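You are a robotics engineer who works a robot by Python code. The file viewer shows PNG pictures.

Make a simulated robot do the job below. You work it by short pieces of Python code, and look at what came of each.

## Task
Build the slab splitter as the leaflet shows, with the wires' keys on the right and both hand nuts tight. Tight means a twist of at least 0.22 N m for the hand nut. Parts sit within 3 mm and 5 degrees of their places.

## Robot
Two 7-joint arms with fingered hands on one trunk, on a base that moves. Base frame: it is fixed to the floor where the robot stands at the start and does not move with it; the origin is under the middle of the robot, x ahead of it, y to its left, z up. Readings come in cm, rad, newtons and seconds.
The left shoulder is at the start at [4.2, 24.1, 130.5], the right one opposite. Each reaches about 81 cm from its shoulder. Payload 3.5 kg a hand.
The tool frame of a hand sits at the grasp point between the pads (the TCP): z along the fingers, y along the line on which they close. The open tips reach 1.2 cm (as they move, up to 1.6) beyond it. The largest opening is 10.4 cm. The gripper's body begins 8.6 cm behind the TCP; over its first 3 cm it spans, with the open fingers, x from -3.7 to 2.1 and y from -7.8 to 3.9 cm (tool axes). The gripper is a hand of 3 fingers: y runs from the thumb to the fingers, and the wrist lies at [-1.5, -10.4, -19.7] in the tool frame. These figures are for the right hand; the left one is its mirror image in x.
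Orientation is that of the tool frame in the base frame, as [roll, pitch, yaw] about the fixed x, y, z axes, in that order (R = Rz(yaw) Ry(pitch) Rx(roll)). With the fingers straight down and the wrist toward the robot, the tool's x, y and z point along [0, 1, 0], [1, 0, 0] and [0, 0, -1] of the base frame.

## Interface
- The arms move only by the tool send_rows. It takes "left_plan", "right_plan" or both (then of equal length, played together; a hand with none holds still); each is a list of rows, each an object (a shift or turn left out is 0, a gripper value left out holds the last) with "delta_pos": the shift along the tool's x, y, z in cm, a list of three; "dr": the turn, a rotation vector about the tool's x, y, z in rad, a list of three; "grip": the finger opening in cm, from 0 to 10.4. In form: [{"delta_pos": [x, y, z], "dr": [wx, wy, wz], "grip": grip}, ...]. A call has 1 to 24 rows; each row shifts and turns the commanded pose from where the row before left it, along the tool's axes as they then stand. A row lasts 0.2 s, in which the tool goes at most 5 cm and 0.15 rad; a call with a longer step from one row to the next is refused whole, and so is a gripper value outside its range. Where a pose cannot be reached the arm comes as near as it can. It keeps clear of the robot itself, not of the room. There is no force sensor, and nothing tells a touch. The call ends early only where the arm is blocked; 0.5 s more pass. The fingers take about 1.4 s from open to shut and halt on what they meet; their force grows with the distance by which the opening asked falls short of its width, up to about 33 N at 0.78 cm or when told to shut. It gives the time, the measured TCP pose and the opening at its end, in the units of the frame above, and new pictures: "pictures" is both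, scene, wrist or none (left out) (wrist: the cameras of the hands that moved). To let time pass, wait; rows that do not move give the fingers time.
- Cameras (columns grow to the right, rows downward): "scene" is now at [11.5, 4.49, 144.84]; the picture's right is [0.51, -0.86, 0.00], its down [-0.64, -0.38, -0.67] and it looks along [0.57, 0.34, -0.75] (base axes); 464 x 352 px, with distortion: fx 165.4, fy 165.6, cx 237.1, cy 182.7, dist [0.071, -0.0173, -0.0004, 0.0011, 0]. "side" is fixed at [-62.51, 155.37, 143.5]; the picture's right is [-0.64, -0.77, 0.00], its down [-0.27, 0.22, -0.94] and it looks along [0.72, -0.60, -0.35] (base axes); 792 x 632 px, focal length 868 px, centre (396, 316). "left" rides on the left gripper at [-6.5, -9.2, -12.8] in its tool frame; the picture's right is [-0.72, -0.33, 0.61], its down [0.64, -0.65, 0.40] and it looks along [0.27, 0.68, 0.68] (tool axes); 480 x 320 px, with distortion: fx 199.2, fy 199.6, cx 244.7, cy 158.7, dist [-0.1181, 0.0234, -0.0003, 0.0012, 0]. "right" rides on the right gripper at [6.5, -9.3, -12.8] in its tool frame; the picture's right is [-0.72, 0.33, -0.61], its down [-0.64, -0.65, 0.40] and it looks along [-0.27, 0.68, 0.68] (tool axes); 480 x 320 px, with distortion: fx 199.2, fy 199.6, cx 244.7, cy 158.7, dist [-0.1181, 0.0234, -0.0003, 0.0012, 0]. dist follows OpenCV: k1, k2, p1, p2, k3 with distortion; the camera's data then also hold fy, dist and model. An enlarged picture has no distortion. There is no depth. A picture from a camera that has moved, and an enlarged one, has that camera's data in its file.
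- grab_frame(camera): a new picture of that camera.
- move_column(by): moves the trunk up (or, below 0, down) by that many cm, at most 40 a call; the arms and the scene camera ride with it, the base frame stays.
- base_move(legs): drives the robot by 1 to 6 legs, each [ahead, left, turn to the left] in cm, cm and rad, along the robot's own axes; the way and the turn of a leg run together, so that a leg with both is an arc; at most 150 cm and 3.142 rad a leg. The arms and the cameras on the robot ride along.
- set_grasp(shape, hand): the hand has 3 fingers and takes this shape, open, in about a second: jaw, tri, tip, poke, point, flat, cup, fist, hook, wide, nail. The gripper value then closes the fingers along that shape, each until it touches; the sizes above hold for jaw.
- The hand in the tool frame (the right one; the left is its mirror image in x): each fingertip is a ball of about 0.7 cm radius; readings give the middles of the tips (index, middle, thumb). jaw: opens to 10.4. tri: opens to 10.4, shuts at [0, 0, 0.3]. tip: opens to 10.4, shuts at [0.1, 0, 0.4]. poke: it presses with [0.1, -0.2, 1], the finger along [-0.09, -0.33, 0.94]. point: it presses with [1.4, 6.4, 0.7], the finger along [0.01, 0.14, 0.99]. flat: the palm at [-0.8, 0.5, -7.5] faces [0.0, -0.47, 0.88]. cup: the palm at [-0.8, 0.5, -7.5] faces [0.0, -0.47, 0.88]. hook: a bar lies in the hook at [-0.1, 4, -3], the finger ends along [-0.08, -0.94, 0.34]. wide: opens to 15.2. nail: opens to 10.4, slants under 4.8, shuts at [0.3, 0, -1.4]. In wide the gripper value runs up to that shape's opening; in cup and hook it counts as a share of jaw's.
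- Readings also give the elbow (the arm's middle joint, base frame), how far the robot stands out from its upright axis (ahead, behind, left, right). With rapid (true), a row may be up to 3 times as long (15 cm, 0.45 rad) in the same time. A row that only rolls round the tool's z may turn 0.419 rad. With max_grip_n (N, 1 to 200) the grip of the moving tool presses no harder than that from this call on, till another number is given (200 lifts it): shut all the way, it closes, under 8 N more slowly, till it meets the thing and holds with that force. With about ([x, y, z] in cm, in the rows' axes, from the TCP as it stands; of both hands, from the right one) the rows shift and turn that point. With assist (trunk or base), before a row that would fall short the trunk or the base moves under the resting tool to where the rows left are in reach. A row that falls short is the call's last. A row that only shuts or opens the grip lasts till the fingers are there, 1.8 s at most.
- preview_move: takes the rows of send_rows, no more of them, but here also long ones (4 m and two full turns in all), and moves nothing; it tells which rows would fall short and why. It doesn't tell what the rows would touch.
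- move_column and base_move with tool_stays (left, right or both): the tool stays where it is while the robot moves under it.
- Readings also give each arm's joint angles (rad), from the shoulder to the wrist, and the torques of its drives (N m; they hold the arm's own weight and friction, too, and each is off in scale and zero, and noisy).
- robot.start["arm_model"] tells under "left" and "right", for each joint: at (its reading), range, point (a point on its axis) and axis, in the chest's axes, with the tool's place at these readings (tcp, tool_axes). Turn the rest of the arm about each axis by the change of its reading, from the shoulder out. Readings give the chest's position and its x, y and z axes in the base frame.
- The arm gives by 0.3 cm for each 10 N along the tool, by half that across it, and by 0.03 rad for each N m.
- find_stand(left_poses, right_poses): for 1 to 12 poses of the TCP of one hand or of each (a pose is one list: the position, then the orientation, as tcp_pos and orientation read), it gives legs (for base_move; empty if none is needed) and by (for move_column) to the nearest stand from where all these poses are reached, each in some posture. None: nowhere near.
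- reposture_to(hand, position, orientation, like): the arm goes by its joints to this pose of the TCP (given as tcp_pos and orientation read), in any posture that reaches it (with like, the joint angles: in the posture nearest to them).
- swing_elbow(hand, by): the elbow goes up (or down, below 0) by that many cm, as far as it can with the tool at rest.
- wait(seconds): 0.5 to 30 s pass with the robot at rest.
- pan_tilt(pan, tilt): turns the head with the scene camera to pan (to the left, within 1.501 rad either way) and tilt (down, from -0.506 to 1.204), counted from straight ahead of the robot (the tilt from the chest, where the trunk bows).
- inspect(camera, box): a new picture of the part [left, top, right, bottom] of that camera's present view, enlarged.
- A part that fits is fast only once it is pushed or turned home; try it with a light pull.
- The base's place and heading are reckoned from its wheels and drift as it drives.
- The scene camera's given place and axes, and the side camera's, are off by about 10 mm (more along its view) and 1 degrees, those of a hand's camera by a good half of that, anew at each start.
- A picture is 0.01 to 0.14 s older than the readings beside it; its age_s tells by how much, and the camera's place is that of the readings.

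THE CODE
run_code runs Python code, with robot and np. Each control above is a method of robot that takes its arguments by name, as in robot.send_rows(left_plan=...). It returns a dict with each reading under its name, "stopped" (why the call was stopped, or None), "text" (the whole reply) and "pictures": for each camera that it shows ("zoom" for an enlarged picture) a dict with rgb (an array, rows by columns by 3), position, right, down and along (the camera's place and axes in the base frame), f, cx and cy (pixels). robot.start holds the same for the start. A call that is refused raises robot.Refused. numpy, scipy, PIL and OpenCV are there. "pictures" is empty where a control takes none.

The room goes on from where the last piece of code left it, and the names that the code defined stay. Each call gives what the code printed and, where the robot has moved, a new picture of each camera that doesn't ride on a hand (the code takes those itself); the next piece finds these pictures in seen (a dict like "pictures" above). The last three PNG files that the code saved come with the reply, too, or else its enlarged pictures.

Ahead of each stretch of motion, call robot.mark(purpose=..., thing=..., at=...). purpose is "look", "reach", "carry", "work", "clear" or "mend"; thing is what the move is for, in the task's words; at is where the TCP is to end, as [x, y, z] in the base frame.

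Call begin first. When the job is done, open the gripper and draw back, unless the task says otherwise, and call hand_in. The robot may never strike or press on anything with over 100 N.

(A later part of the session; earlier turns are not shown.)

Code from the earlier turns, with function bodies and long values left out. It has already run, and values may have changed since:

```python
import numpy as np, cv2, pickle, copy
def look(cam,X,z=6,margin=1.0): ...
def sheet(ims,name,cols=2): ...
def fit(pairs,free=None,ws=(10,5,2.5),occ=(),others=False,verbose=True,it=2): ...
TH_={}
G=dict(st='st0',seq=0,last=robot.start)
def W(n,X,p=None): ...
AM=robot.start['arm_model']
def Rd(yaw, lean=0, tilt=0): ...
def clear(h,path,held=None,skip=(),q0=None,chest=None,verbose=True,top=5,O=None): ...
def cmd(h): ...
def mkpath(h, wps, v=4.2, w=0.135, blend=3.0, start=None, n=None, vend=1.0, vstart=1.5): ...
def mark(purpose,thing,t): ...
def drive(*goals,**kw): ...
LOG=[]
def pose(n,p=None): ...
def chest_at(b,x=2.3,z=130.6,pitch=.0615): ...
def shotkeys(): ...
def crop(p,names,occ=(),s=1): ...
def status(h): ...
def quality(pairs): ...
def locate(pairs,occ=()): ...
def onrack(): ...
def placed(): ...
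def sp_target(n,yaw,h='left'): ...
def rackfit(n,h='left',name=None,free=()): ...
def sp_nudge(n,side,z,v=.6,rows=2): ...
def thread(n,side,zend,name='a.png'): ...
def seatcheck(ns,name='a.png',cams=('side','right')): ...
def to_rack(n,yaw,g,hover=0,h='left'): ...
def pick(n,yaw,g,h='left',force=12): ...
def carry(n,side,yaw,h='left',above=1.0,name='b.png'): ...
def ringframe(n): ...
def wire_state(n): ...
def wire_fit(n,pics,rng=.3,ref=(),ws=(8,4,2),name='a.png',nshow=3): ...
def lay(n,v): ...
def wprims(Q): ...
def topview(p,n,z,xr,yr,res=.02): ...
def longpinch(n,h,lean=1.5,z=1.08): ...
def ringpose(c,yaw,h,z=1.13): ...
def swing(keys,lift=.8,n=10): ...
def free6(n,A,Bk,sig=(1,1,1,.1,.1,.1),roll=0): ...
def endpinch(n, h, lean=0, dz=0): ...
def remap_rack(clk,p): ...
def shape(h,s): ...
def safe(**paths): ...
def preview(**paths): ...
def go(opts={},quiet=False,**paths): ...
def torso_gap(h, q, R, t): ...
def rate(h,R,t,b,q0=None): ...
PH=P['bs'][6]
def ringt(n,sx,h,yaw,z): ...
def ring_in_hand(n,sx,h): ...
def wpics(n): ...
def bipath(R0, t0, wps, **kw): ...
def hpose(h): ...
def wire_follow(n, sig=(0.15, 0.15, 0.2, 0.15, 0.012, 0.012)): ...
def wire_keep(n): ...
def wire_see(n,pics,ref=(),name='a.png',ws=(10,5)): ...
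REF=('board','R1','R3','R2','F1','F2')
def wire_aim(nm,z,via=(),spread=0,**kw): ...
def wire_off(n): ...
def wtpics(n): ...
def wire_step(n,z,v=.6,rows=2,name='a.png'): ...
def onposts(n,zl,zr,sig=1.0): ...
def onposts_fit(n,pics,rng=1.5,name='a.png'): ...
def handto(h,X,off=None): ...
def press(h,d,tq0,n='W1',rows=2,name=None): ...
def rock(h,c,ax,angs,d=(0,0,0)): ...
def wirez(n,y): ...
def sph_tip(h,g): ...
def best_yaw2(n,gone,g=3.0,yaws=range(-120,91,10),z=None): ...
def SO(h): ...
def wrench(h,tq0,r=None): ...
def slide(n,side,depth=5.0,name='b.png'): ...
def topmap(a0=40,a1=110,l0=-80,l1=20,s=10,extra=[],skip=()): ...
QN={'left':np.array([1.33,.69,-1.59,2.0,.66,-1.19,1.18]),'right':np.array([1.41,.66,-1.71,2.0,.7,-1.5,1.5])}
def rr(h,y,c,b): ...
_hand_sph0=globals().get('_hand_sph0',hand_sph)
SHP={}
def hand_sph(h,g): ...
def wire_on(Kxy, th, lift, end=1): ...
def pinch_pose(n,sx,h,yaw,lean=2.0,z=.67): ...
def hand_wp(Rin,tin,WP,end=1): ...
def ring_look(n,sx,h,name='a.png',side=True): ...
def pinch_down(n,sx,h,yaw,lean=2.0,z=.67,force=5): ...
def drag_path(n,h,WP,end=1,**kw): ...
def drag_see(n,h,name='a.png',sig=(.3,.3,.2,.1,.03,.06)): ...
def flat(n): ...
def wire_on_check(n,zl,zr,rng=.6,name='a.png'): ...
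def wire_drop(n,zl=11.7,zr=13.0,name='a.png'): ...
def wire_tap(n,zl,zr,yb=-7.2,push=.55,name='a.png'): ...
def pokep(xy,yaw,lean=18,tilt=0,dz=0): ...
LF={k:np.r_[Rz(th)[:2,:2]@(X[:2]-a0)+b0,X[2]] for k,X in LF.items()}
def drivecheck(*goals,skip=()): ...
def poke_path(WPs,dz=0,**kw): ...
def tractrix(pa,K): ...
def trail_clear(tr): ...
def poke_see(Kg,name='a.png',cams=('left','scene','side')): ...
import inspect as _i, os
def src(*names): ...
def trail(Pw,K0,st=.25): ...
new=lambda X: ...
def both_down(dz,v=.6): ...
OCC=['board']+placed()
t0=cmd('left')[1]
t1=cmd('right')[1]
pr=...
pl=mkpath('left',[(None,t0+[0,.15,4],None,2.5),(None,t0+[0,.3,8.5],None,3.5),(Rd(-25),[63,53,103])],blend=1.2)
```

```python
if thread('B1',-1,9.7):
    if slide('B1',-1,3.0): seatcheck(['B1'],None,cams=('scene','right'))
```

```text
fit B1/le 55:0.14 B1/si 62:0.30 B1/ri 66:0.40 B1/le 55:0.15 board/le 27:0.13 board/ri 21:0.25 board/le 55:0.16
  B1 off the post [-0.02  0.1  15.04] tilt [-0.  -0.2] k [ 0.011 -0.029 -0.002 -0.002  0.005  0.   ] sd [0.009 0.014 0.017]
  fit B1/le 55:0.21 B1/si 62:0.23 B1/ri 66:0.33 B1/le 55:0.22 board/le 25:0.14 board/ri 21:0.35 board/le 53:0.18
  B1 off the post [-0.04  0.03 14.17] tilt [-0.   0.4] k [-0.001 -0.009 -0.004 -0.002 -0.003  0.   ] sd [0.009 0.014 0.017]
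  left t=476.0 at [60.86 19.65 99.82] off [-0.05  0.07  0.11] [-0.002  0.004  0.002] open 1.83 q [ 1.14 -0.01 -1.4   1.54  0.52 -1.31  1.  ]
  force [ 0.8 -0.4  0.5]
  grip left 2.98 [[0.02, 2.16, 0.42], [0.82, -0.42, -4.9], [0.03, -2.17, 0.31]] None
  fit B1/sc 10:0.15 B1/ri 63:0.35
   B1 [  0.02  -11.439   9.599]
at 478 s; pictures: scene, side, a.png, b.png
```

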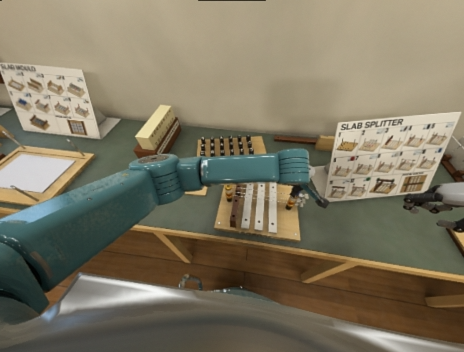

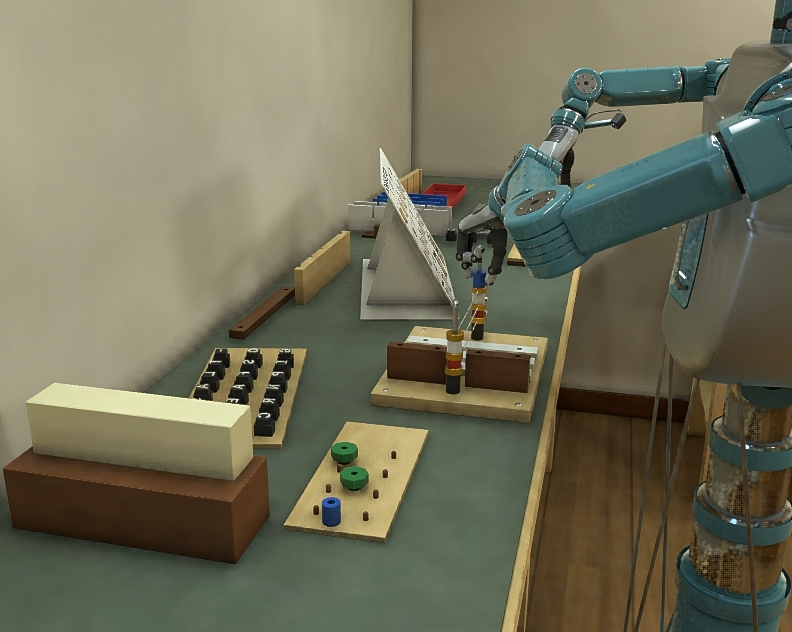

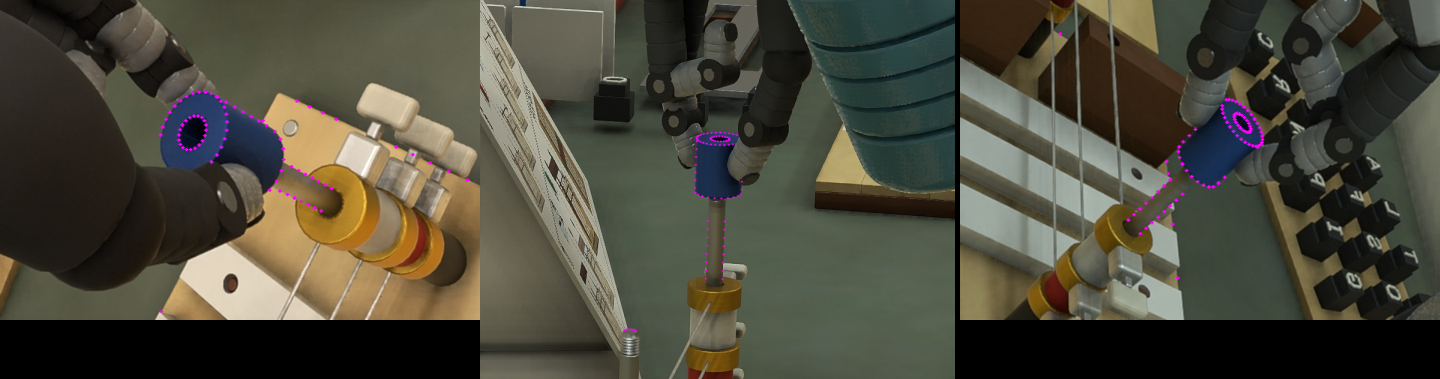

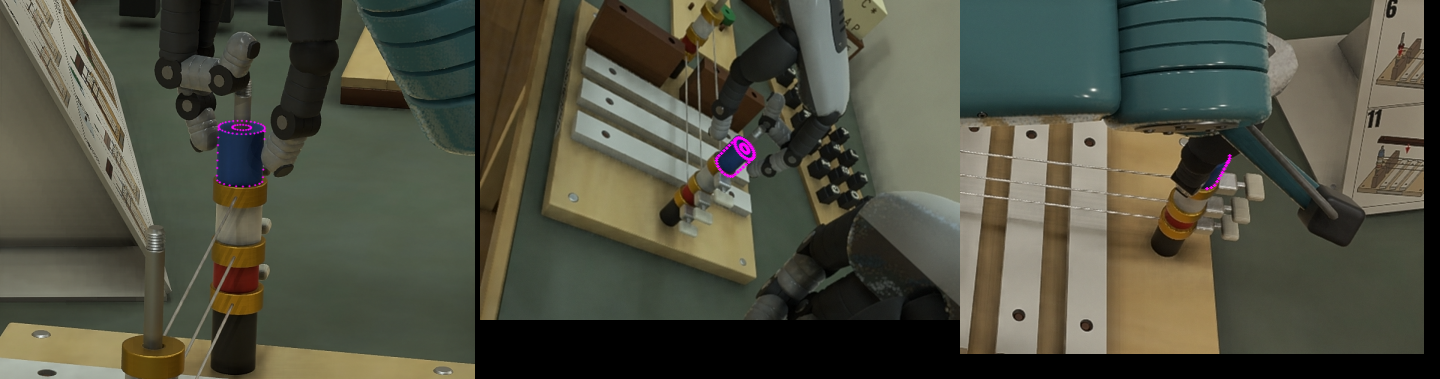

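```python
OCC=['board']+placed()
Rg,Xg=sp_target('B2',18); t0=cmd('left')[1]; top=W('board',[0,0,PH])[2]
pa=mkpath('left',[(None,np.r_[t0[:2],top+2.2],None,3),(None,[61.5,24,top+4]),(Rd(-15),[64,44,top+4.5]),(Rg,np.r_[Xg[0]-.5,Xg[1]-3,98],2.9),(Rg,Xg+[0,0,5],2.9),(Rg,Xg+[0,0,2.4],2.9,2)],blend=2); clear('left',pa,skip=['B2'],top=6)
clear('left',[(Rg,Xg,2.9)],skip=['B2'],top=6)
if safe(left=pa):
    mark('reach','blue spacer',Xg)
    if go(left=pa): rackfit('B2',name='a.png',free=['B2']); print(pose('B2')[1])
```

```text
left rows 20 ik err 0.00 limit (0.39, 2) q [ 0.94  1.12 -1.27  1.48  0.73 -0.77  1.01] elbow [ 33.  83. 121.] | [('B1', 0.5, 'index', 0), ('board', 0.9, 'middle', 0), ('W3', 2.5, 'thumb', 0), ('rackpegs', 2.8, 'index', 19), ('soap', 2.9, 'index', 19), ('rack', 3.3, 'index', 19)]
left rows 1 ik err 0.00 limit (1.1, 4) q [ 0.89  1.08 -1.26  1.42  0.7  -0.73  1.02] elbow [ 33.  83. 120.] | [('rack', 0.9, 'index', 0), ('rackpegs', 1.1, 'thumb', 0), ('table', 1.7, 'index', 0), ('soap', 2.7, 'index', 0), ('soap', 4.6, 'palm', 0), ('N2', 5.0, 'thumb', 0)]
  left t=482.0 at [68.5  78.52 91.3 ] off [-0.04 -0.03  0.05] [ 0.001  0.003 -0.005] open 2.96 q [ 0.84  1.11 -1.13  1.48  0.73 -0.8   0.94]
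  fit B2/le 64:0.17 B2/si 75:0.20
[68.518 78.442 86.795]
at 482 s; pictures: scene, side, a.png
```

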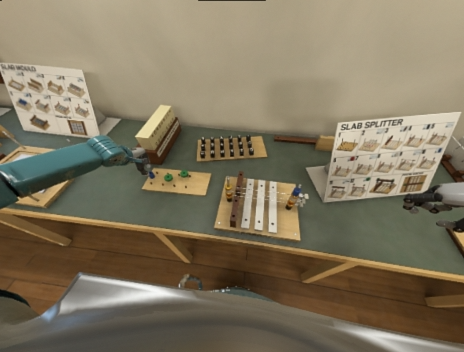

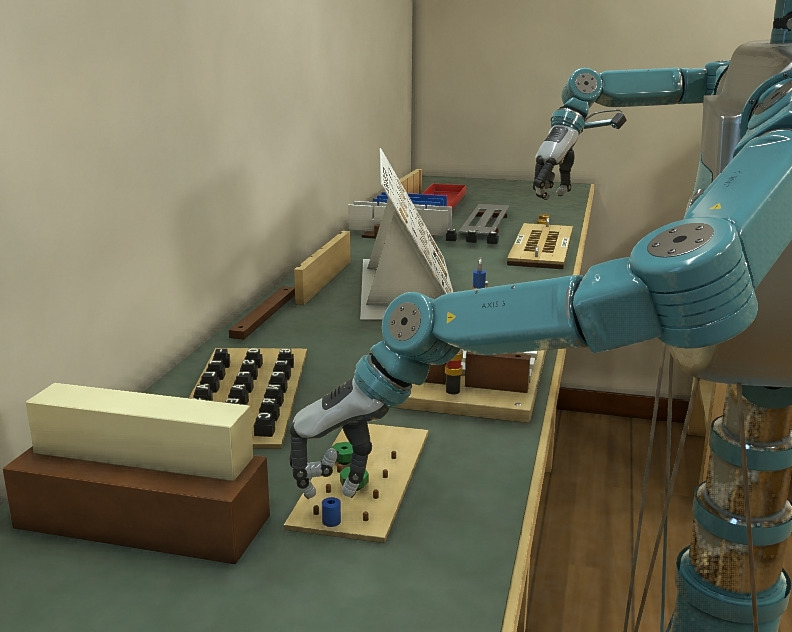

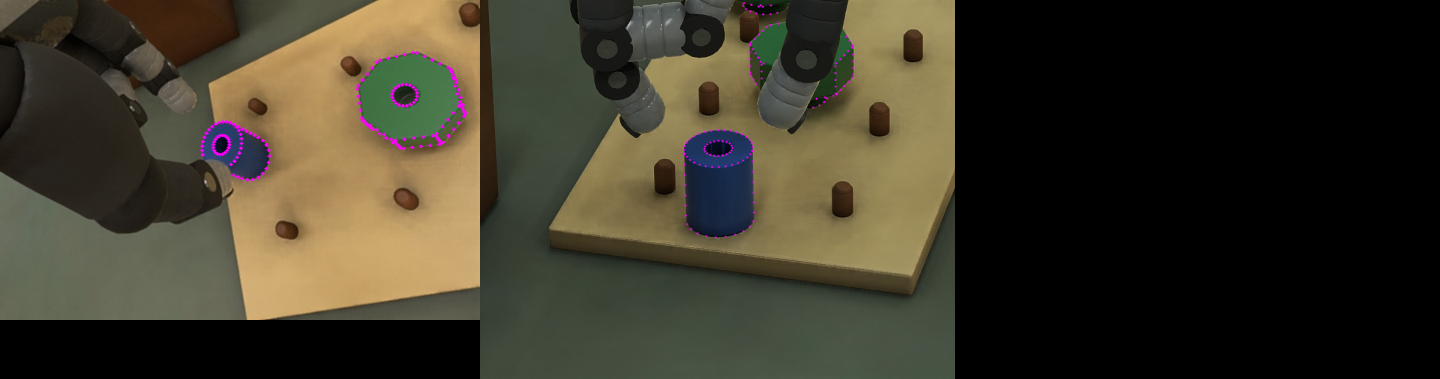

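```python
pick('B2',18,2.9,force=8)
if G['last']['left_opening']>1.5: print(carry('B2',1,-15))
```

```text
left t=483.1 at [68.31 78.38 88.76] off [-0.13 -0.01  0.03] [ 0.002  0.003 -0.004] open 2.96 q [ 0.8   1.07 -1.13  1.42  0.68 -0.76  0.97]
  grip left 1.84 [[-0.05, 1.38, 0.38], [0.79, -0.2, -5.34], [-0.01, -1.81, 0.32]] None
left rows 14 ik err 0.00 limit (0.35, 4) q [ 1.27  0.66 -1.34  2.15  0.74 -1.46  1.16] elbow [ 44.  74. 122.] | [('rackpegs', 1.1, 'HELD', 0), ('board', 1.3, 'HELD', 13), ('rack', 1.4, 'HELD', 0), ('rackpegs', 1.8, 'index', 0), ('board', 2.1, 'index', 13)]
  left t=487.9 at [ 60.69  42.67 106.33] off [0.01 0.13 0.43] [0.002 0.004 0.002] open 1.66 q [ 1.15  0.64 -1.2   2.14  0.7  -1.54  1.07]
  fit B2/le 56:0.23 B2/si 68:0.21 B2/ri 69:0.36 B2/le 55:0.14 board/le 27:0.12 board/ri 24:0.15 board/le 52:0.17
  B2 off the post [-0.28  0.12 16.  ] tilt [ 0.8 -1. ] k [-0.084 -0.283  0.075  0.013  0.012  0.   ] sd [0.009 0.012 0.015]
True
at 488 s; pictures: scene, side, b.png
```

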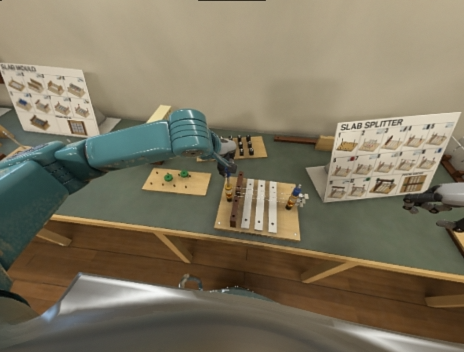

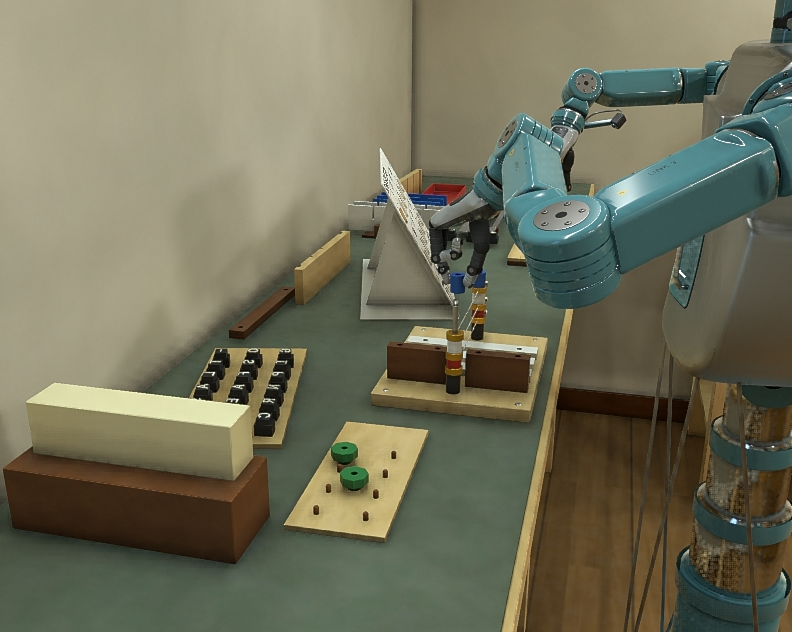

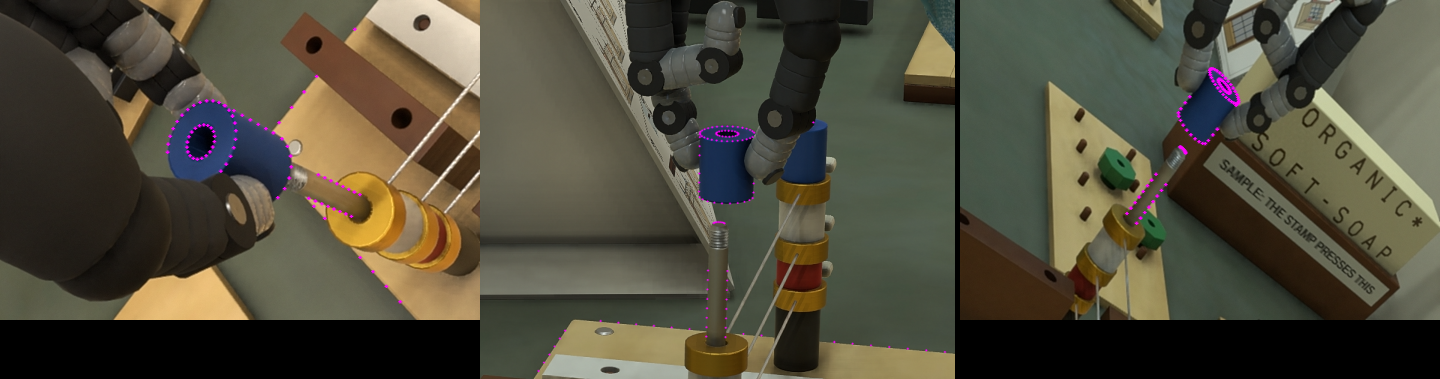

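```python
if thread('B2',1,9.7):
    if slide('B2',1,3.0): seatcheck(['B2'],None,cams=('scene','right','side'))
```

```text
fit B2/le 56:0.25 B2/si 69:0.17 B2/ri 69:0.34 B2/le 56:0.17 board/le 27:0.17 board/ri 16:0.17 board/le 51:0.19
  B2 off the post [-0.   -0.01 14.81] tilt [-0.1  0.1] k [ 0.001  0.007  0.     0.    -0.001 -0.   ] sd [0.008 0.012 0.015]
  fit B2/le 56:0.25 B2/si 68:0.15 B2/ri 69:0.39 B2/le 56:0.15 board/le 26:0.11 board/ri 16:0.12 board/le 49:0.20
  B2 off the post [-0.02 -0.01 14.29] tilt [-0.   0.1] k [-0.005 -0.004 -0.004 -0.001 -0.001  0.   ] sd [0.008 0.011 0.014]
  left t=491.0 at [60.97 42.4  99.8 ] off [ 0.01 -0.08  0.09] [-0.002 -0.001  0.001] open 1.67 q [ 1.03  0.65 -1.28  2.08  0.54 -1.38  1.1 ]
  force [1.  0.6 0.2]
  grip left 2.99 [[-0.01, 2.34, 0.41], [0.93, -0.3, -4.97], [0.07, -2.24, 0.27]] None
  fit B2/sc 30:0.59 B2/ri 64:0.37 B2/si 62:0.27
   B2 [-0.046 11.473  9.61 ]
at 493 s; pictures: scene, side, a.png, b.png
```

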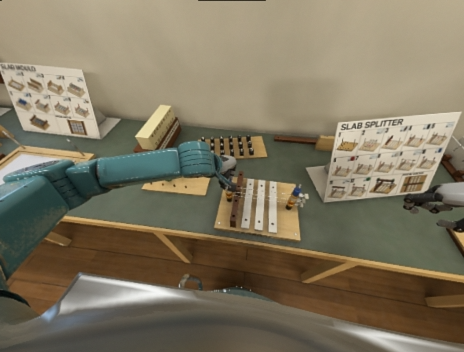

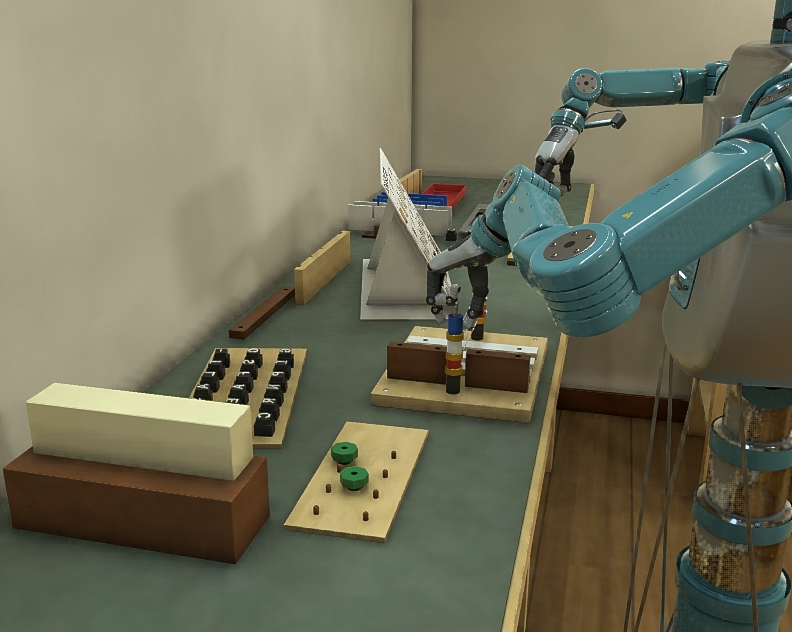

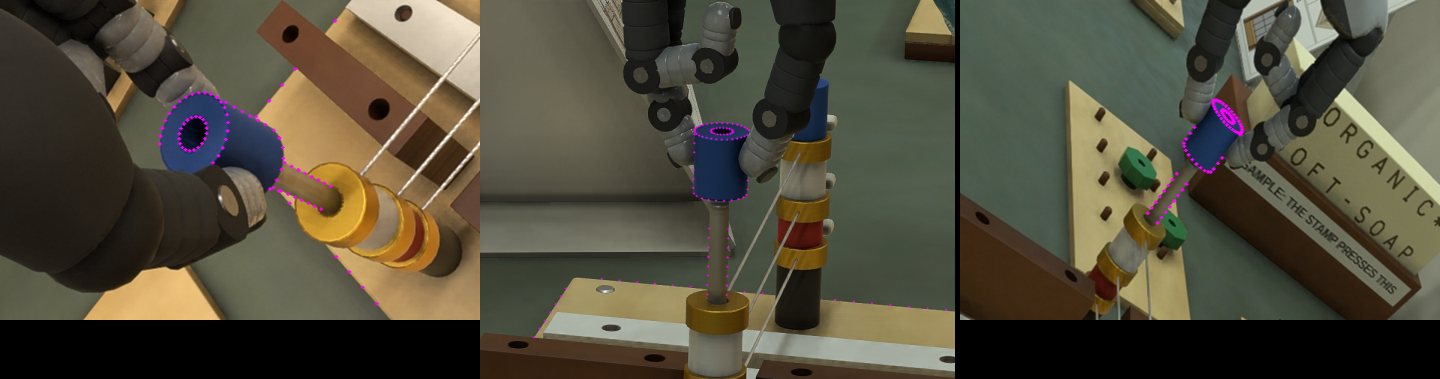

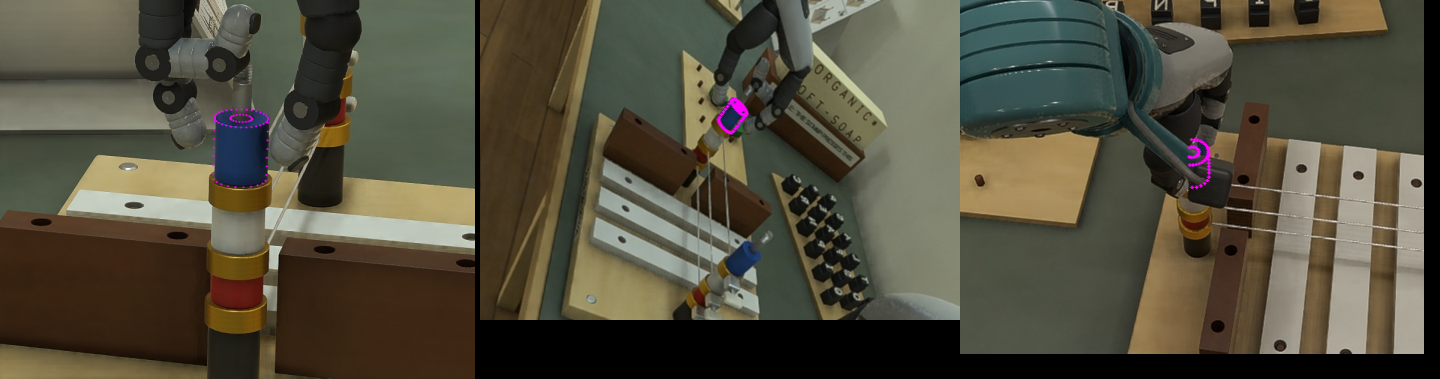

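```python
OCC=['board']+placed()
SHP['left']='jaw'
S,N=hand_sph('left',3.6); print([(n,s.round(1).tolist()) for s,n in zip(S,N) if n in('index','thumb')][::2])
Tc=W('T',[0,0,0]); print(Tc, LF)
def tpose(a,lean,g,z,l=11.65,yaw=0):
    # index tip centre at (a, z); 
    R=Rd(yaw,lean); return R,np.array([a,l,86+z])-R@np.array([.25,g/2+.7,.4]),g
for b in [(25,14,-40),(25,16,-55),(25,20,-55),(25,20,-70),(24,24,-70)]:
    print(b); q=QN['left']
    for p in [tpose(106.6,25,4.0,2.6),tpose(106.5,18,4,1.9),tpose(104.5,3,3.6,.9)]:
        q=clear('left',[p],skip=['T'],chest=chest_at(b),q0=q,top=5)
SHP.clear()
```

```text
[('index', [-0.6, 2.5, 0.4, 0.8]), ('index', [-0.6, 3.2, -0.7, 0.8]), ('index', [-0.6, 3.6, -1.2, 1.0]), ('index', [-0.7, 4.2, -2.8, 1.0]), ('index', [-0.8, 4.6, -3.6, 1.1]), ('index', [-0.9, 3.0, -6.5, 1.1]), ('thumb', [0.0, -2.6, 0.3, 0.8]), ('thumb', [0.0, -3.1, -0.8, 0.8]), ('thumb', [0.0, -3.3, -1.3, 1.0]), ('thumb', [0.0, -3.7, -2.9, 1.0]), ('thumb', [0.0, -3.9, -3.7, 1.5]), ('thumb', [0.0, -3.4, -6.9, 1.5])]
[104.06   11.645  85.999] {'TL': array([ 81.328,   8.768, 112.357]), 'TR': array([ 92.416, -31.564, 112.263]), 'BL': array([66.672,  4.889, 86.343]), 'BR': array([ 77.773, -35.565,  86.245]), 'PL': array([85.34 ,  9.553, 85.945]), 'PR': array([ 96.325, -30.139,  86.245]), 'G1': array([86.374,  1.975, 86.245]), 'G2': array([ 93.083, -22.358,  86.245])}
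(25, 14, -40)
left rows 1 ik err 0.00 limit (0.92, 4) q [ 0.98  0.73 -1.45  0.95 -0.03 -0.83  1.87] elbow [ 70.  31. 116.] | [('table', -0.4, 'thumb', 0), ('wall', 0.7, 'index', 0), ('leaflet', 3.3, 'camera', 0), ('wall', 4.0, 'palm', 0), ('panel', 5.6, 'palm', 0)]
left rows 1 ik err 0.00 limit (0.88, 4) q [ 1.    0.72 -1.39  0.92  0.17 -0.78  1.66] elbow [ 71.  30. 116.] | [('table', -0.5, 'thumb', 0), ('wall', 0.3, 'index', 0), ('wall', 3.2, 'palm', 0), ('leaflet', 4.4, 'camera', 0), ('panel', 5.6, 'palm', 0)]
left rows 1 ik err 0.00 limit (0.81, 4) q [ 1.07  0.72 -1.36  0.85  0.64 -0.79  1.25] elbow [ 71.  30. 118.] | [('table', -0.0, 'thumb', 0), ('wall', 1.1, 'index', 0), ('wall', 2.8, 'palm', 0), ('leaflet', 5.4, 'forearm', 0), ('panel', 5.7, 'palm', 0)]
(25, 16, -55)
left rows 1 ik err 0.00 limit (0.89, 7) q [ 0.89  1.1  -1.53  1.24  0.02 -0.95  2.11] elbow [ 75.  31. 119.] | [('table', -0.4, 'thumb', 0), ('wall', 0.7, 'index', 0), ('leaflet', 3.3, 'camera', 0), ('wall', 4.0, 'palm', 0), ('panel', 5.6, 'palm', 0)]
left rows 1 ik err 0.00 limit (1.06, 7) q [ 0.88  1.11 -1.45  1.22  0.18 -0.87  1.94] elbow [ 75.  31. 120.] | [('table', -0.5, 'thumb', 0), ('wall', 0.3, 'index', 0), ('wall', 3.2, 'palm', 0), ('leaflet', 4.4, 'camera', 0), ('panel', 5.6, 'palm', 0)]
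left rows 1 ik err 0.00 limit (1.14, 3) q [ 0.94  1.13 -1.42  1.18  0.63 -0.81  1.55] elbow [ 76.  31. 121.] | [('table', -0.0, 'thumb', 0), ('wall', 1.1, 'index', 0), ('wall', 2.8, 'palm', 0), ('panel', 5.7, 'palm', 0), ('panel', 5.8, 'thumb', 0)]
(25, 20, -55)
left rows 1 ik err 0.00 limit (0.96, 7) q [ 0.92  0.99 -1.5   1.16  0.04 -0.97  2.04] elbow [ 75.  32. 118.] | [('table', -0.4, 'thumb', 0), ('wall', 0.7, 'index', 0), ('leaflet', 3.3, 'camera', 0), ('wall', 4.0, 'palm', 0), ('panel', 5.6, 'palm', 0)]
left rows 1 ik err 0.00 limit (1.1, 4) q [ 0.92  1.   -1.43  1.13  0.21 -0.9   1.87] elbow [ 75.  32. 119.] | [('table', -0.5, 'thumb', 0), ('wall', 0.3, 'index', 0), ('wall', 3.2, 'palm', 0), ('leaflet', 4.4, 'camera', 0), ('panel', 5.6, 'palm', 0)]
left rows 1 ik err 0.00 limit (1.06, 4) q [ 0.97  1.02 -1.38  1.09  0.63 -0.85  1.51] elbow [ 75.  32. 120.] | [('table', -0.0, 'thumb', 0), ('wall', 1.1, 'index', 0), ('wall', 2.8, 'palm', 0), ('panel', 5.7, 'palm', 0), ('panel', 5.8, 'thumb', 0)]
(25, 20, -70)
left rows 1 ik err 0.00 limit (0.62, 7) q [ 0.81  1.35 -1.67  1.37  0.08 -1.    2.38] elbow [ 78.  28. 123.] | [('table', -0.4, 'thumb', 0), ('wall', 0.7, 'index', 0), ('leaflet', 3.3, 'camera', 0), ('wall', 4.0, 'palm', 0), ('panel', 5.6, 'palm', 0)]
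left rows 1 ik err 0.00 limit (0.76, 7) q [ 0.78  1.38 -1.57  1.36  0.21 -0.88  2.24] elbow [ 78.  29. 124.] | [('table', -0.5, 'thumb', 0), ('wall', 0.3, 'index', 0), ('wall', 3.2, 'palm', 0), ('leaflet', 4.4, 'camera', 0), ('panel', 5.6, 'palm', 0)]
left rows 1 ik err 0.00 limit (1.06, 3) q [ 0.81  1.43 -1.51  1.32  0.64 -0.73  1.85] elbow [ 78.  30. 125.] | [('table', -0.0, 'thumb', 0), ('wall', 1.1, 'index', 0), ('wall', 2.8, 'palm', 0), ('panel', 5.7, 'palm', 0), ('leaflet', 5.8, 'forearm', 0)]
(24, 24, -70)
left rows 1 ik err 0.00 limit (0.73, 7) q [ 0.85  1.25 -1.61  1.25  0.13 -0.99  2.28] elbow [ 77.  30. 122.] | [('table', -0.4, 'thumb', 0), ('wall', 0.7, 'index', 0), ('leaflet', 3.3, 'camera', 0), ('wall', 4.0, 'palm', 0), ('panel', 5.6, 'palm', 0)]
left rows 1 ik err 0.00 limit (0.88, 7) q [ 0.82  1.28 -1.52  1.23  0.27 -0.89  2.12] elbow [ 77.  30. 122.] | [('table', -0.5, 'thumb', 0), ('wall', 0.3, 'index', 0), ('wall', 3.2, 'palm', 0), ('leaflet', 4.4, 'camera', 0), ('panel', 5.6, 'palm', 0)]
left rows 1 ik err 0.00 limit (1.1, 3) q [ 0.86  1.32 -1.46  1.2   0.7  -0.77  1.73] elbow [ 77.  31. 123.] | [('table', -0.0, 'thumb', 0), ('wall', 1.1, 'index', 0), ('wall', 2.8, 'palm', 0), ('panel', 5.7, 'palm', 0), ('panel', 5.8, 'thumb', 0)]
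at 493 s; pictures: none, as the robot has not moved
```

```python
seen_=set()
for r in LOG:
    for h in('left','right'):
        if r.get(h+'_shape')=='jaw':
            key=(h,round(r[h+'_opening']*2)/2)
            if key not in seen_: seen_.add(key); print(h,r[h+'_opening'],r[h+'_fingertips'])
s=open('kin.py').read()+open('vis.py').read(); i=s.find('def hand_caps'); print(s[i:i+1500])
for g in(10.4,9,8,7,6,5,4,3):
    S,N=_hand_sph0('left',g); m=[n in('index','middle') for n in N]; print(g,(S[m,1]+S[m,3]).max().round(2))
```

```text
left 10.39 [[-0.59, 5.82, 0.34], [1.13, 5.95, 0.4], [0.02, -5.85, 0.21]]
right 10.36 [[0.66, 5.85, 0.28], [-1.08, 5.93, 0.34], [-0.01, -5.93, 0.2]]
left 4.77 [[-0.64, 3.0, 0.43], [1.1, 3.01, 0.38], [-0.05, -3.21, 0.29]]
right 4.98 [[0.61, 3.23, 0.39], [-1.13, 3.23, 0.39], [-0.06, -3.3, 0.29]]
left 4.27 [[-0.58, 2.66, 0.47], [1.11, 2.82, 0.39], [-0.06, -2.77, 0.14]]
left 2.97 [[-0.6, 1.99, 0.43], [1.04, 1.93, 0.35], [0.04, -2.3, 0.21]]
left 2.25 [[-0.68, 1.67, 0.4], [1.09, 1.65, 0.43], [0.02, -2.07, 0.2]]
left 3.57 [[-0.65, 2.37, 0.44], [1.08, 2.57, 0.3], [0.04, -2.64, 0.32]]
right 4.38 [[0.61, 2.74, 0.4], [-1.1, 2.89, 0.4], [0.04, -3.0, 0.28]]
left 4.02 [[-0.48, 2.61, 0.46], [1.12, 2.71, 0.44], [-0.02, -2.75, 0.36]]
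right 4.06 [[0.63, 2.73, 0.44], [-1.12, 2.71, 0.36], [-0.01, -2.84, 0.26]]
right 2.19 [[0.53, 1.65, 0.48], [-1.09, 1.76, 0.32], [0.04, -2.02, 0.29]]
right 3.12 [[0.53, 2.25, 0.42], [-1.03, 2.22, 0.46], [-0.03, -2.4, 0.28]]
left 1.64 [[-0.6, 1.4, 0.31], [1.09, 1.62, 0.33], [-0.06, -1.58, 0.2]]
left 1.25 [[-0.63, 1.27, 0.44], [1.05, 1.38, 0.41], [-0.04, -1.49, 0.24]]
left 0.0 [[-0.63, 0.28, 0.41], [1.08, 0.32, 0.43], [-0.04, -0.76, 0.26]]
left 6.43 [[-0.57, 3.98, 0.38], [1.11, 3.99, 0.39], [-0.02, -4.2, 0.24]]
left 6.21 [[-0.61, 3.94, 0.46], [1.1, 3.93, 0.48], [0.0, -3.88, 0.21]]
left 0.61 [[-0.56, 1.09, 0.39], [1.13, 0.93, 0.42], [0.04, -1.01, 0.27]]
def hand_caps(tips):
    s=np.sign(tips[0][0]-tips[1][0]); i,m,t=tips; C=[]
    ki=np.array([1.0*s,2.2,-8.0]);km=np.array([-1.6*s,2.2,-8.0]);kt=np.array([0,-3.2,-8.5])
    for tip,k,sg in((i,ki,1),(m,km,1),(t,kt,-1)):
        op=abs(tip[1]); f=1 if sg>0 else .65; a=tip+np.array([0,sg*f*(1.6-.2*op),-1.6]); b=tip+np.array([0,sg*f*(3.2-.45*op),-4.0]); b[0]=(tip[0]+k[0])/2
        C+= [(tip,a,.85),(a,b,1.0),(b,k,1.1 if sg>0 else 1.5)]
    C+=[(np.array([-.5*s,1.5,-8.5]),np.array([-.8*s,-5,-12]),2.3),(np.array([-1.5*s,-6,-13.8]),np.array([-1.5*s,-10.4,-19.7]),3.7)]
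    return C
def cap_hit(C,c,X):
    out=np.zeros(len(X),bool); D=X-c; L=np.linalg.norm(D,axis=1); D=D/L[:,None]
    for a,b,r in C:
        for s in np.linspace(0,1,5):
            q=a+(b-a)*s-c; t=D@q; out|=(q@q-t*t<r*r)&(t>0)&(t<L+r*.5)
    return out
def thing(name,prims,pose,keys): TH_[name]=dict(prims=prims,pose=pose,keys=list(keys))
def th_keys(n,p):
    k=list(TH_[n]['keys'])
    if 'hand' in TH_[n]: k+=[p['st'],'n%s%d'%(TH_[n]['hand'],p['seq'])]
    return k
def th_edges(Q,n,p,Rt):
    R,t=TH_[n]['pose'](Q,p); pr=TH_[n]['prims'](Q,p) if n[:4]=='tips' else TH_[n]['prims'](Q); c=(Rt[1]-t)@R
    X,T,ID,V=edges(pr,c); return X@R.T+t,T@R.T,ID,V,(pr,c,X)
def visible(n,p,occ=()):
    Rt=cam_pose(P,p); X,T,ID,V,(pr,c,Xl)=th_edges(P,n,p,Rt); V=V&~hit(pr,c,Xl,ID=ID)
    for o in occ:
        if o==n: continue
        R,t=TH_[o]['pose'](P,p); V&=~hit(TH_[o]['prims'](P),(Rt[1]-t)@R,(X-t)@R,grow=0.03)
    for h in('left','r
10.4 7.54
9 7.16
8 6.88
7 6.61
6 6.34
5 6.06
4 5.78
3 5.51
at 493 s; pictures: none, as the robot has not moved
```

```python
SHP['left']='jaw'
print(np.array(AM['left']['range']).round(2).tolist())
RT=Rd(5,4); XT=np.array([101.2,11.65,87.5])
for b in [(25,6,-20),(25,10,-25),(25,6,-30),(25,10,-30),(25,14,-30),(25,10,-35),(25,14,-40)]:
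    print(b,end=' '); clear('left',[(RT,XT,9)],skip=['T'],chest=chest_at(b),q0=QN['left'],top=4)
def yawrange(h,X,b,y0):
    out=[]
    for d in(1,-1):
        q=rate(h,Rd(y0),X,b)[0]; y=y0
        for i in range(40):
            r=rate(h,Rd(y+d*5),X,b,q)
            if r[1]>.05 or r[2]<.08 or r[4]<1: break
            q=r[0]; y+=d*5
        out.append(y)
    return out
XL,XR=W('board',[0,11.5,15.6]),W('board',[0,-11.5,15.6])
for b in [(16,33,0),(12,30,0),(16,20,0),(10,25,-15),(6,30,-30),(10,20,-30),(20,15,0)]:
    print(b,'L/left',yawrange('left',XL,b,-30),'L/right',yawrange('left',XR,b,-40),'R/right',yawrange('right',XR,b,30),'R/left',yawrange('right',XL,b,40), 'rack',np.round(rate('left',Rd(10),W('N2',[0,0,1.7]),b)[1:3],2))
SHP.clear()
```

```text
[[-1.15, 2.97], [-0.4, 2.57], [-2.57, 2.57], [0.03, 2.51], [-2.86, 2.86], [-2.01, 2.01], [-3.0, 3.0]]
(25, 6, -20) left rows 1 ik err 2.23 limit (0.03, 4) q [ 1.22  0.1  -2.15  0.07  1.63 -0.51  0.79] elbow [ 63.  18. 117.] | [('table', 0.1, 'thumb', 0), ('wall', 0.5, 'index', 0), ('leaflet', 1.9, 'forearm', 0), ('wall', 3.7, 'palm', 0)]
(25, 10, -25) left rows 1 ik err 0.27 limit (0.16, 4) q [ 1.19  0.18 -1.43  0.2   0.79 -0.61  0.96] elbow [ 65.  21. 118.] | [('table', 0.1, 'thumb', 0), ('wall', 0.5, 'index', 0), ('leaflet', 1.9, 'forearm', 0), ('wall', 3.7, 'palm', 0)]
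(25, 6, -30) left rows 1 ik err 0.00 limit (0.77, 4) q [ 1.14  0.63 -1.49  0.8   0.66 -0.76  1.26] elbow [ 68.  26. 118.] | [('table', 0.1, 'thumb', 0), ('wall', 0.5, 'index', 0), ('leaflet', 3.7, 'forearm', 0), ('wall', 3.7, 'palm', 0)]
(25, 10, -30) left rows 1 ik err 0.00 limit (0.64, 4) q [ 1.15  0.5  -1.47  0.67  0.66 -0.77  1.24] elbow [ 68.  27. 118.] | [('table', 0.1, 'thumb', 0), ('wall', 0.5, 'index', 0), ('leaflet', 3.7, 'forearm', 0), ('wall', 3.7, 'palm', 0)]
(25, 14, -30) left rows 1 ik err 0.00 limit (0.37, 4) q [ 1.18  0.31 -1.45  0.41  0.7  -0.72  1.16] elbow [ 67.  25. 118.] | [('table', 0.1, 'thumb', 0), ('wall', 0.5, 'index', 0), ('leaflet', 3.3, 'forearm', 0), ('wall', 3.7, 'palm', 0)]
(25, 10, -35) left rows 1 ik err 0.00 limit (0.85, 4) q [ 1.12  0.69 -1.48  0.88  0.63 -0.82  1.37] elbow [ 70.  29. 118.] | [('table', 0.1, 'thumb', 0), ('wall', 0.5, 'index', 0), ('wall', 3.7, 'palm', 0), ('leaflet', 4.1, 'forearm', 0)]
(25, 14, -40) left rows 1 ik err 0.00 limit (0.9, 4) q [ 1.11  0.74 -1.48  0.93  0.61 -0.87  1.44] elbow [ 72.  30. 119.] | [('table', 0.1, 'thumb', 0), ('wall', 0.5, 'index', 0), ('wall', 3.7, 'palm', 0), ('leaflet', 4.4, 'forearm', 0)]
(16, 33, 0) L/left [90, -190] L/right [20, -125] R/right [200, -90] R/left [140, -40] rack [0.   0.96]
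(12, 30, 0) L/left [110, -165] L/right [30, -120] R/right [165, -110] R/left [115, -20] rack [0.   1.08]
(16, 20, 0) L/left [95, -215] L/right [100, -175] R/right [175, -95] R/left [85, 35] rack [0.   1.02]
(10, 25, -15) L/left [95, -200] L/right [95, -165] R/right [100, -55] R/left [40, 40] rack [0.   1.02]
(6, 30, -30) L/left [90, -205] L/right [95, -170] R/right [40, -10] R/left [40, 40] rack [0.   0.97]
(10, 20, -30) L/left [55, -195] L/right [70, -240] R/right [30, 30] R/left [40, 40] rack [0.  0.6]
(20, 15, 0) L/left [95, -220] L/right [75, -240] R/right [185, -70] R/left [40, 40] rack [0.   0.98]
at 493 s; pictures: none, as the robot has not moved
```

```python
t0=cmd('left')[1]
pa=mkpath('left',[(None,np.r_[t0[:2],top+2.2],None,3),(None,[64,41.5,top+3.5]),(Rd(-8,2),[79,32,100])],blend=2); q=clear('left',pa,top=5)
GO=[(20.3,21,-16),(24.6,8,-32)]
SHP['left']='jaw'
for b in [(16,33.5,0),(18,27,-8)]+GO: q=clear('left',[(pa[-1][0],pa[-1][1],10.4)],chest=chest_at(b),q0=q,top=3)
SHP.clear()
if safe(left=pa):
    mark('reach','top bar',XT)
    if go(left=pa):
        shape('left','jaw'); print(drivecheck(*GO))
```

```text
left rows 9 ik err 0.00 limit (0.38, 4) q [ 1.29  0.03 -1.35  0.98  0.65 -1.09  0.91] elbow [ 49.  55. 121.] | [('B2', 0.4, 'thumb', 0), ('board', 0.9, 'middle', 0), ('W3', 2.5, 'thumb', 0), ('Wh1', 3.5, 'thumb', 0), ('board', 4.2, 'palm', 0)]
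left rows 1 ik err 0.00 limit (0.42, 2) q [ 1.29  0.02 -1.34  0.96  0.65 -1.08  0.91] elbow [ 49.  55. 121.] | [('F1', 7.3, 'thumb', 0)]
left rows 1 ik err 0.00 limit (0.8, 6) q [ 1.22  0.5  -1.31  1.49  0.63 -1.21  1.05] elbow [ 53.  58. 120.] | [('F1', 7.3, 'thumb', 0)]
left rows 1 ik err 0.00 limit (0.66, 4) q [ 1.11  0.92 -1.26  1.85  0.63 -1.21  1.15] elbow [ 55.  59. 121.] | [('F1', 7.3, 'thumb', 0)]
left rows 1 ik err 0.00 limit (0.28, 4) q [ 0.82  1.85 -1.36  2.23  0.52 -0.71  1.46] elbow [ 54.  53. 135.] | [('F1', 7.3, 'thumb', 0)]
  left t=494.8 at [ 78.96  32.1  100.15] off [-0.04  0.1   0.15] [0.004 0.005 0.001] open 3.04 q [ 1.25  0.02 -1.24  0.97  0.59 -1.12  0.86]
  shape left jaw 9.49 [[-0.5, 5.57, 0.3], [1.15, 5.19, 0.4], [0.04, -5.95, 0.19]] None
max a 24.6 [(('left', 'leaflet'), -2.6), ((53, -12), 8.2), (('left', 'F1'), 8.3), (('left', 'R3'), 9.8), (('left', 'R2'), 9.9)]
-2.647128898073183
at 496 s; pictures: scene, side
```

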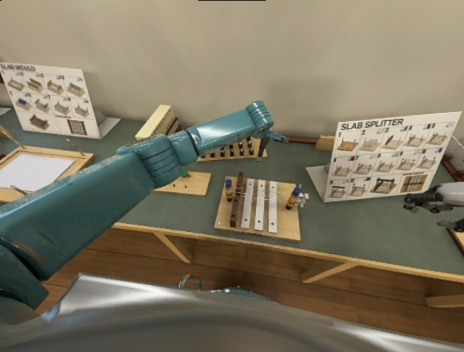

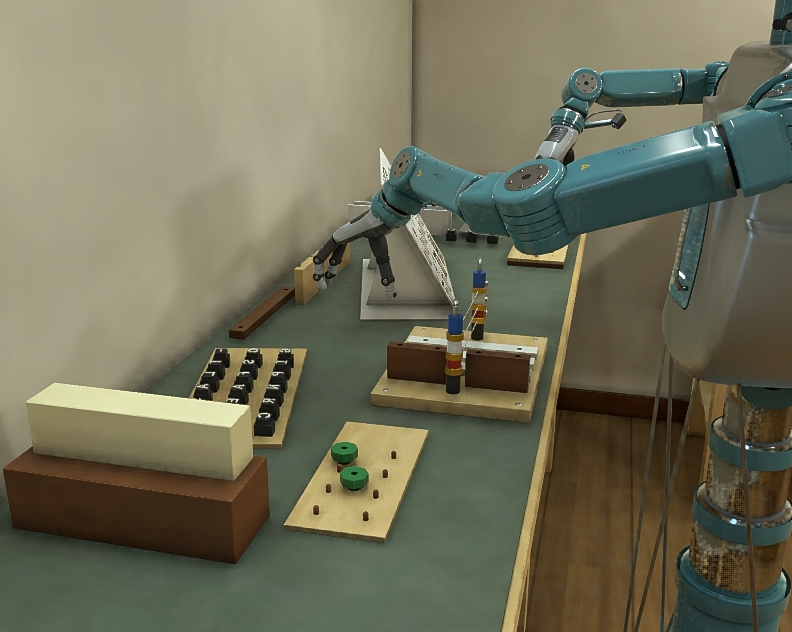

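```python
mark('reach','top bar',cmd('left')[1]); r=drive(*GO,tool_stays='left'); print(r.get('cut short')); status('left'); status('right')
pics=[look('scene',W('board',[0,0,3]),3),look('left',W('board',[4,-4,3]),1.3),look('right',W('board',[0,-8,3]),2)]
locate([(m,p) for m in REF for p in pics[:2]],OCC)
sheet([crop(p,list(REF),OCC) for p in pics],'b.png',3)
pT=[look('left',W('T',[0,0,1]),1.8),look('scene',W('T',[0,0,1]),5),look('side',W('T',[0,0,1]),5)]
sheet([crop(p,['T'],['T']) for p in pT],'a.png',3)
```

```text
base [24.664  8.125 -0.561] None []
None
  left t=502.3 at [ 78.81  32.25 100.1 ] off [0. 0. 0.] [0. 0. 0.] open 10.4 q [ 0.74  1.87 -1.28  2.23  0.53 -0.69  1.48]
  right t=502.3 at [ 33.87 -42.85 108.12] off [0. 0. 0.] [0. 0. 0.] open 3.42 q [ 2.12  1.67 -2.1   1.98  1.99 -1.1  -0.89]
  fit board/sc 116:0.25 board/le 23:0.40 R1/sc 137:0.29 R1/le 42:0.17 R3/sc 130:0.29 R3/le 51:0.26 R2/sc 104:0.28 R2/le 40:0.13 F1/sc 150:0.23 F1/le 21:0.13 F2/sc 68:0.48
  moved by [ 0.2 -0.2  0. ] base [24.859  8.003 -0.562]
at 502 s; pictures: scene, side, b.png, a.png
```

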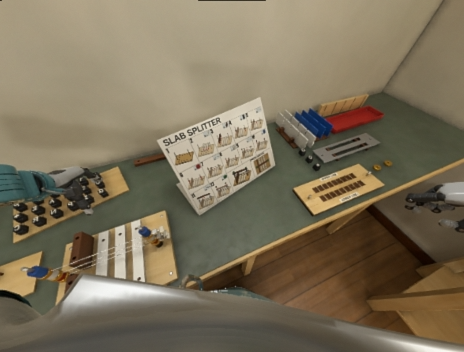

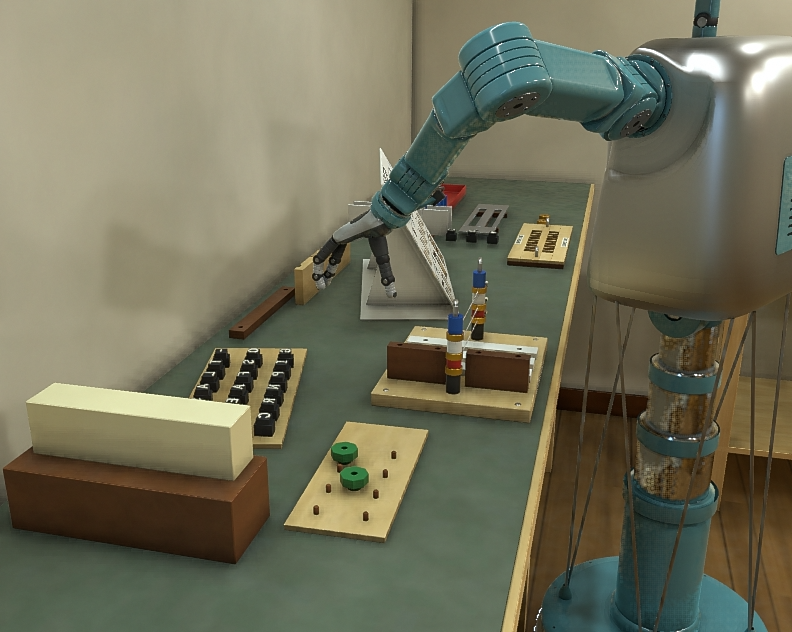

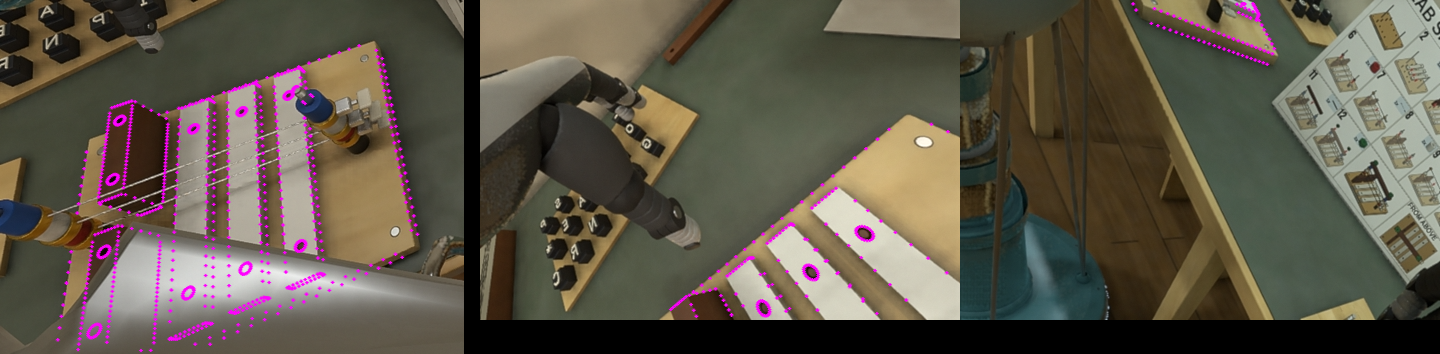

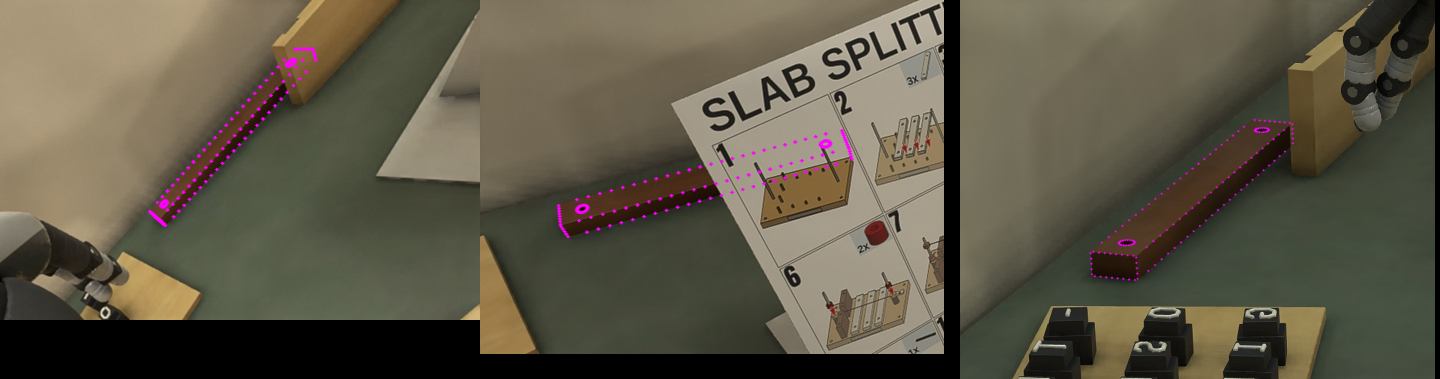

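```python
RT=Rd(4,4); XT=np.array([101.2,11.55,87.5])
pa=mkpath('left',[(Rd(0,3),[93,20,96],9.4),(RT,XT+[-.7,0,3.2],9.0,2.5)],blend=3); clear('left',pa,top=6)
if safe(left=pa):
    mark('reach','top bar',XT)
    if go(left=pa):
        pT=[look('left',W('T',[0,0,1]),1.0),look('left',W('T',[0,0,1]),2.5),look('side',W('T',[0,0,4]),6)]
        prs=[('T',p) for p in pT]; print(TH_['T']['keys'])
        fit(prs,shotkeys(),ws=(10,5,2),occ=['T'],verbose=False); quality(prs)
        ims=[crop(p,['T'],['T']) for p in pT]
        sheet(ims,'a.png',3); print(hpose('left')[1],G['last']['left_fingertips'])
```

```text
left rows 12 ik err 0.00 limit (0.31, 4) q [ 0.99  0.68 -1.06  0.99  0.48 -0.96  1.13] elbow [ 68.  29. 116.] | [('wall', 1.2, 'index', 11), ('T', 2.4, 'middle', 11), ('leaflet', 2.6, 'camera', 6), ('table', 3.3, 'thumb', 11), ('wall', 4.4, 'palm', 11), ('panel', 6.7, 'thumb', 11)]
  left t=505.2 at [100.44  11.67  90.7 ] off [-0.06  0.12 -0.  ] [ 0.004 -0.003 -0.002] open 9.18 q [ 1.02  0.69 -1.13  0.99  0.5  -0.95  1.16]
['T', 'tab', 'ts', 'bs']
  fit T/le 45:0.25 T/le 36:0.32 T/si 146:0.18
[100.543  11.453  90.647] [[-0.66, 5.43, 0.38], [1.06, 5.17, 0.43], [-0.02, -5.27, 0.32]]
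at 505 s; pictures: scene, side, a.png
```

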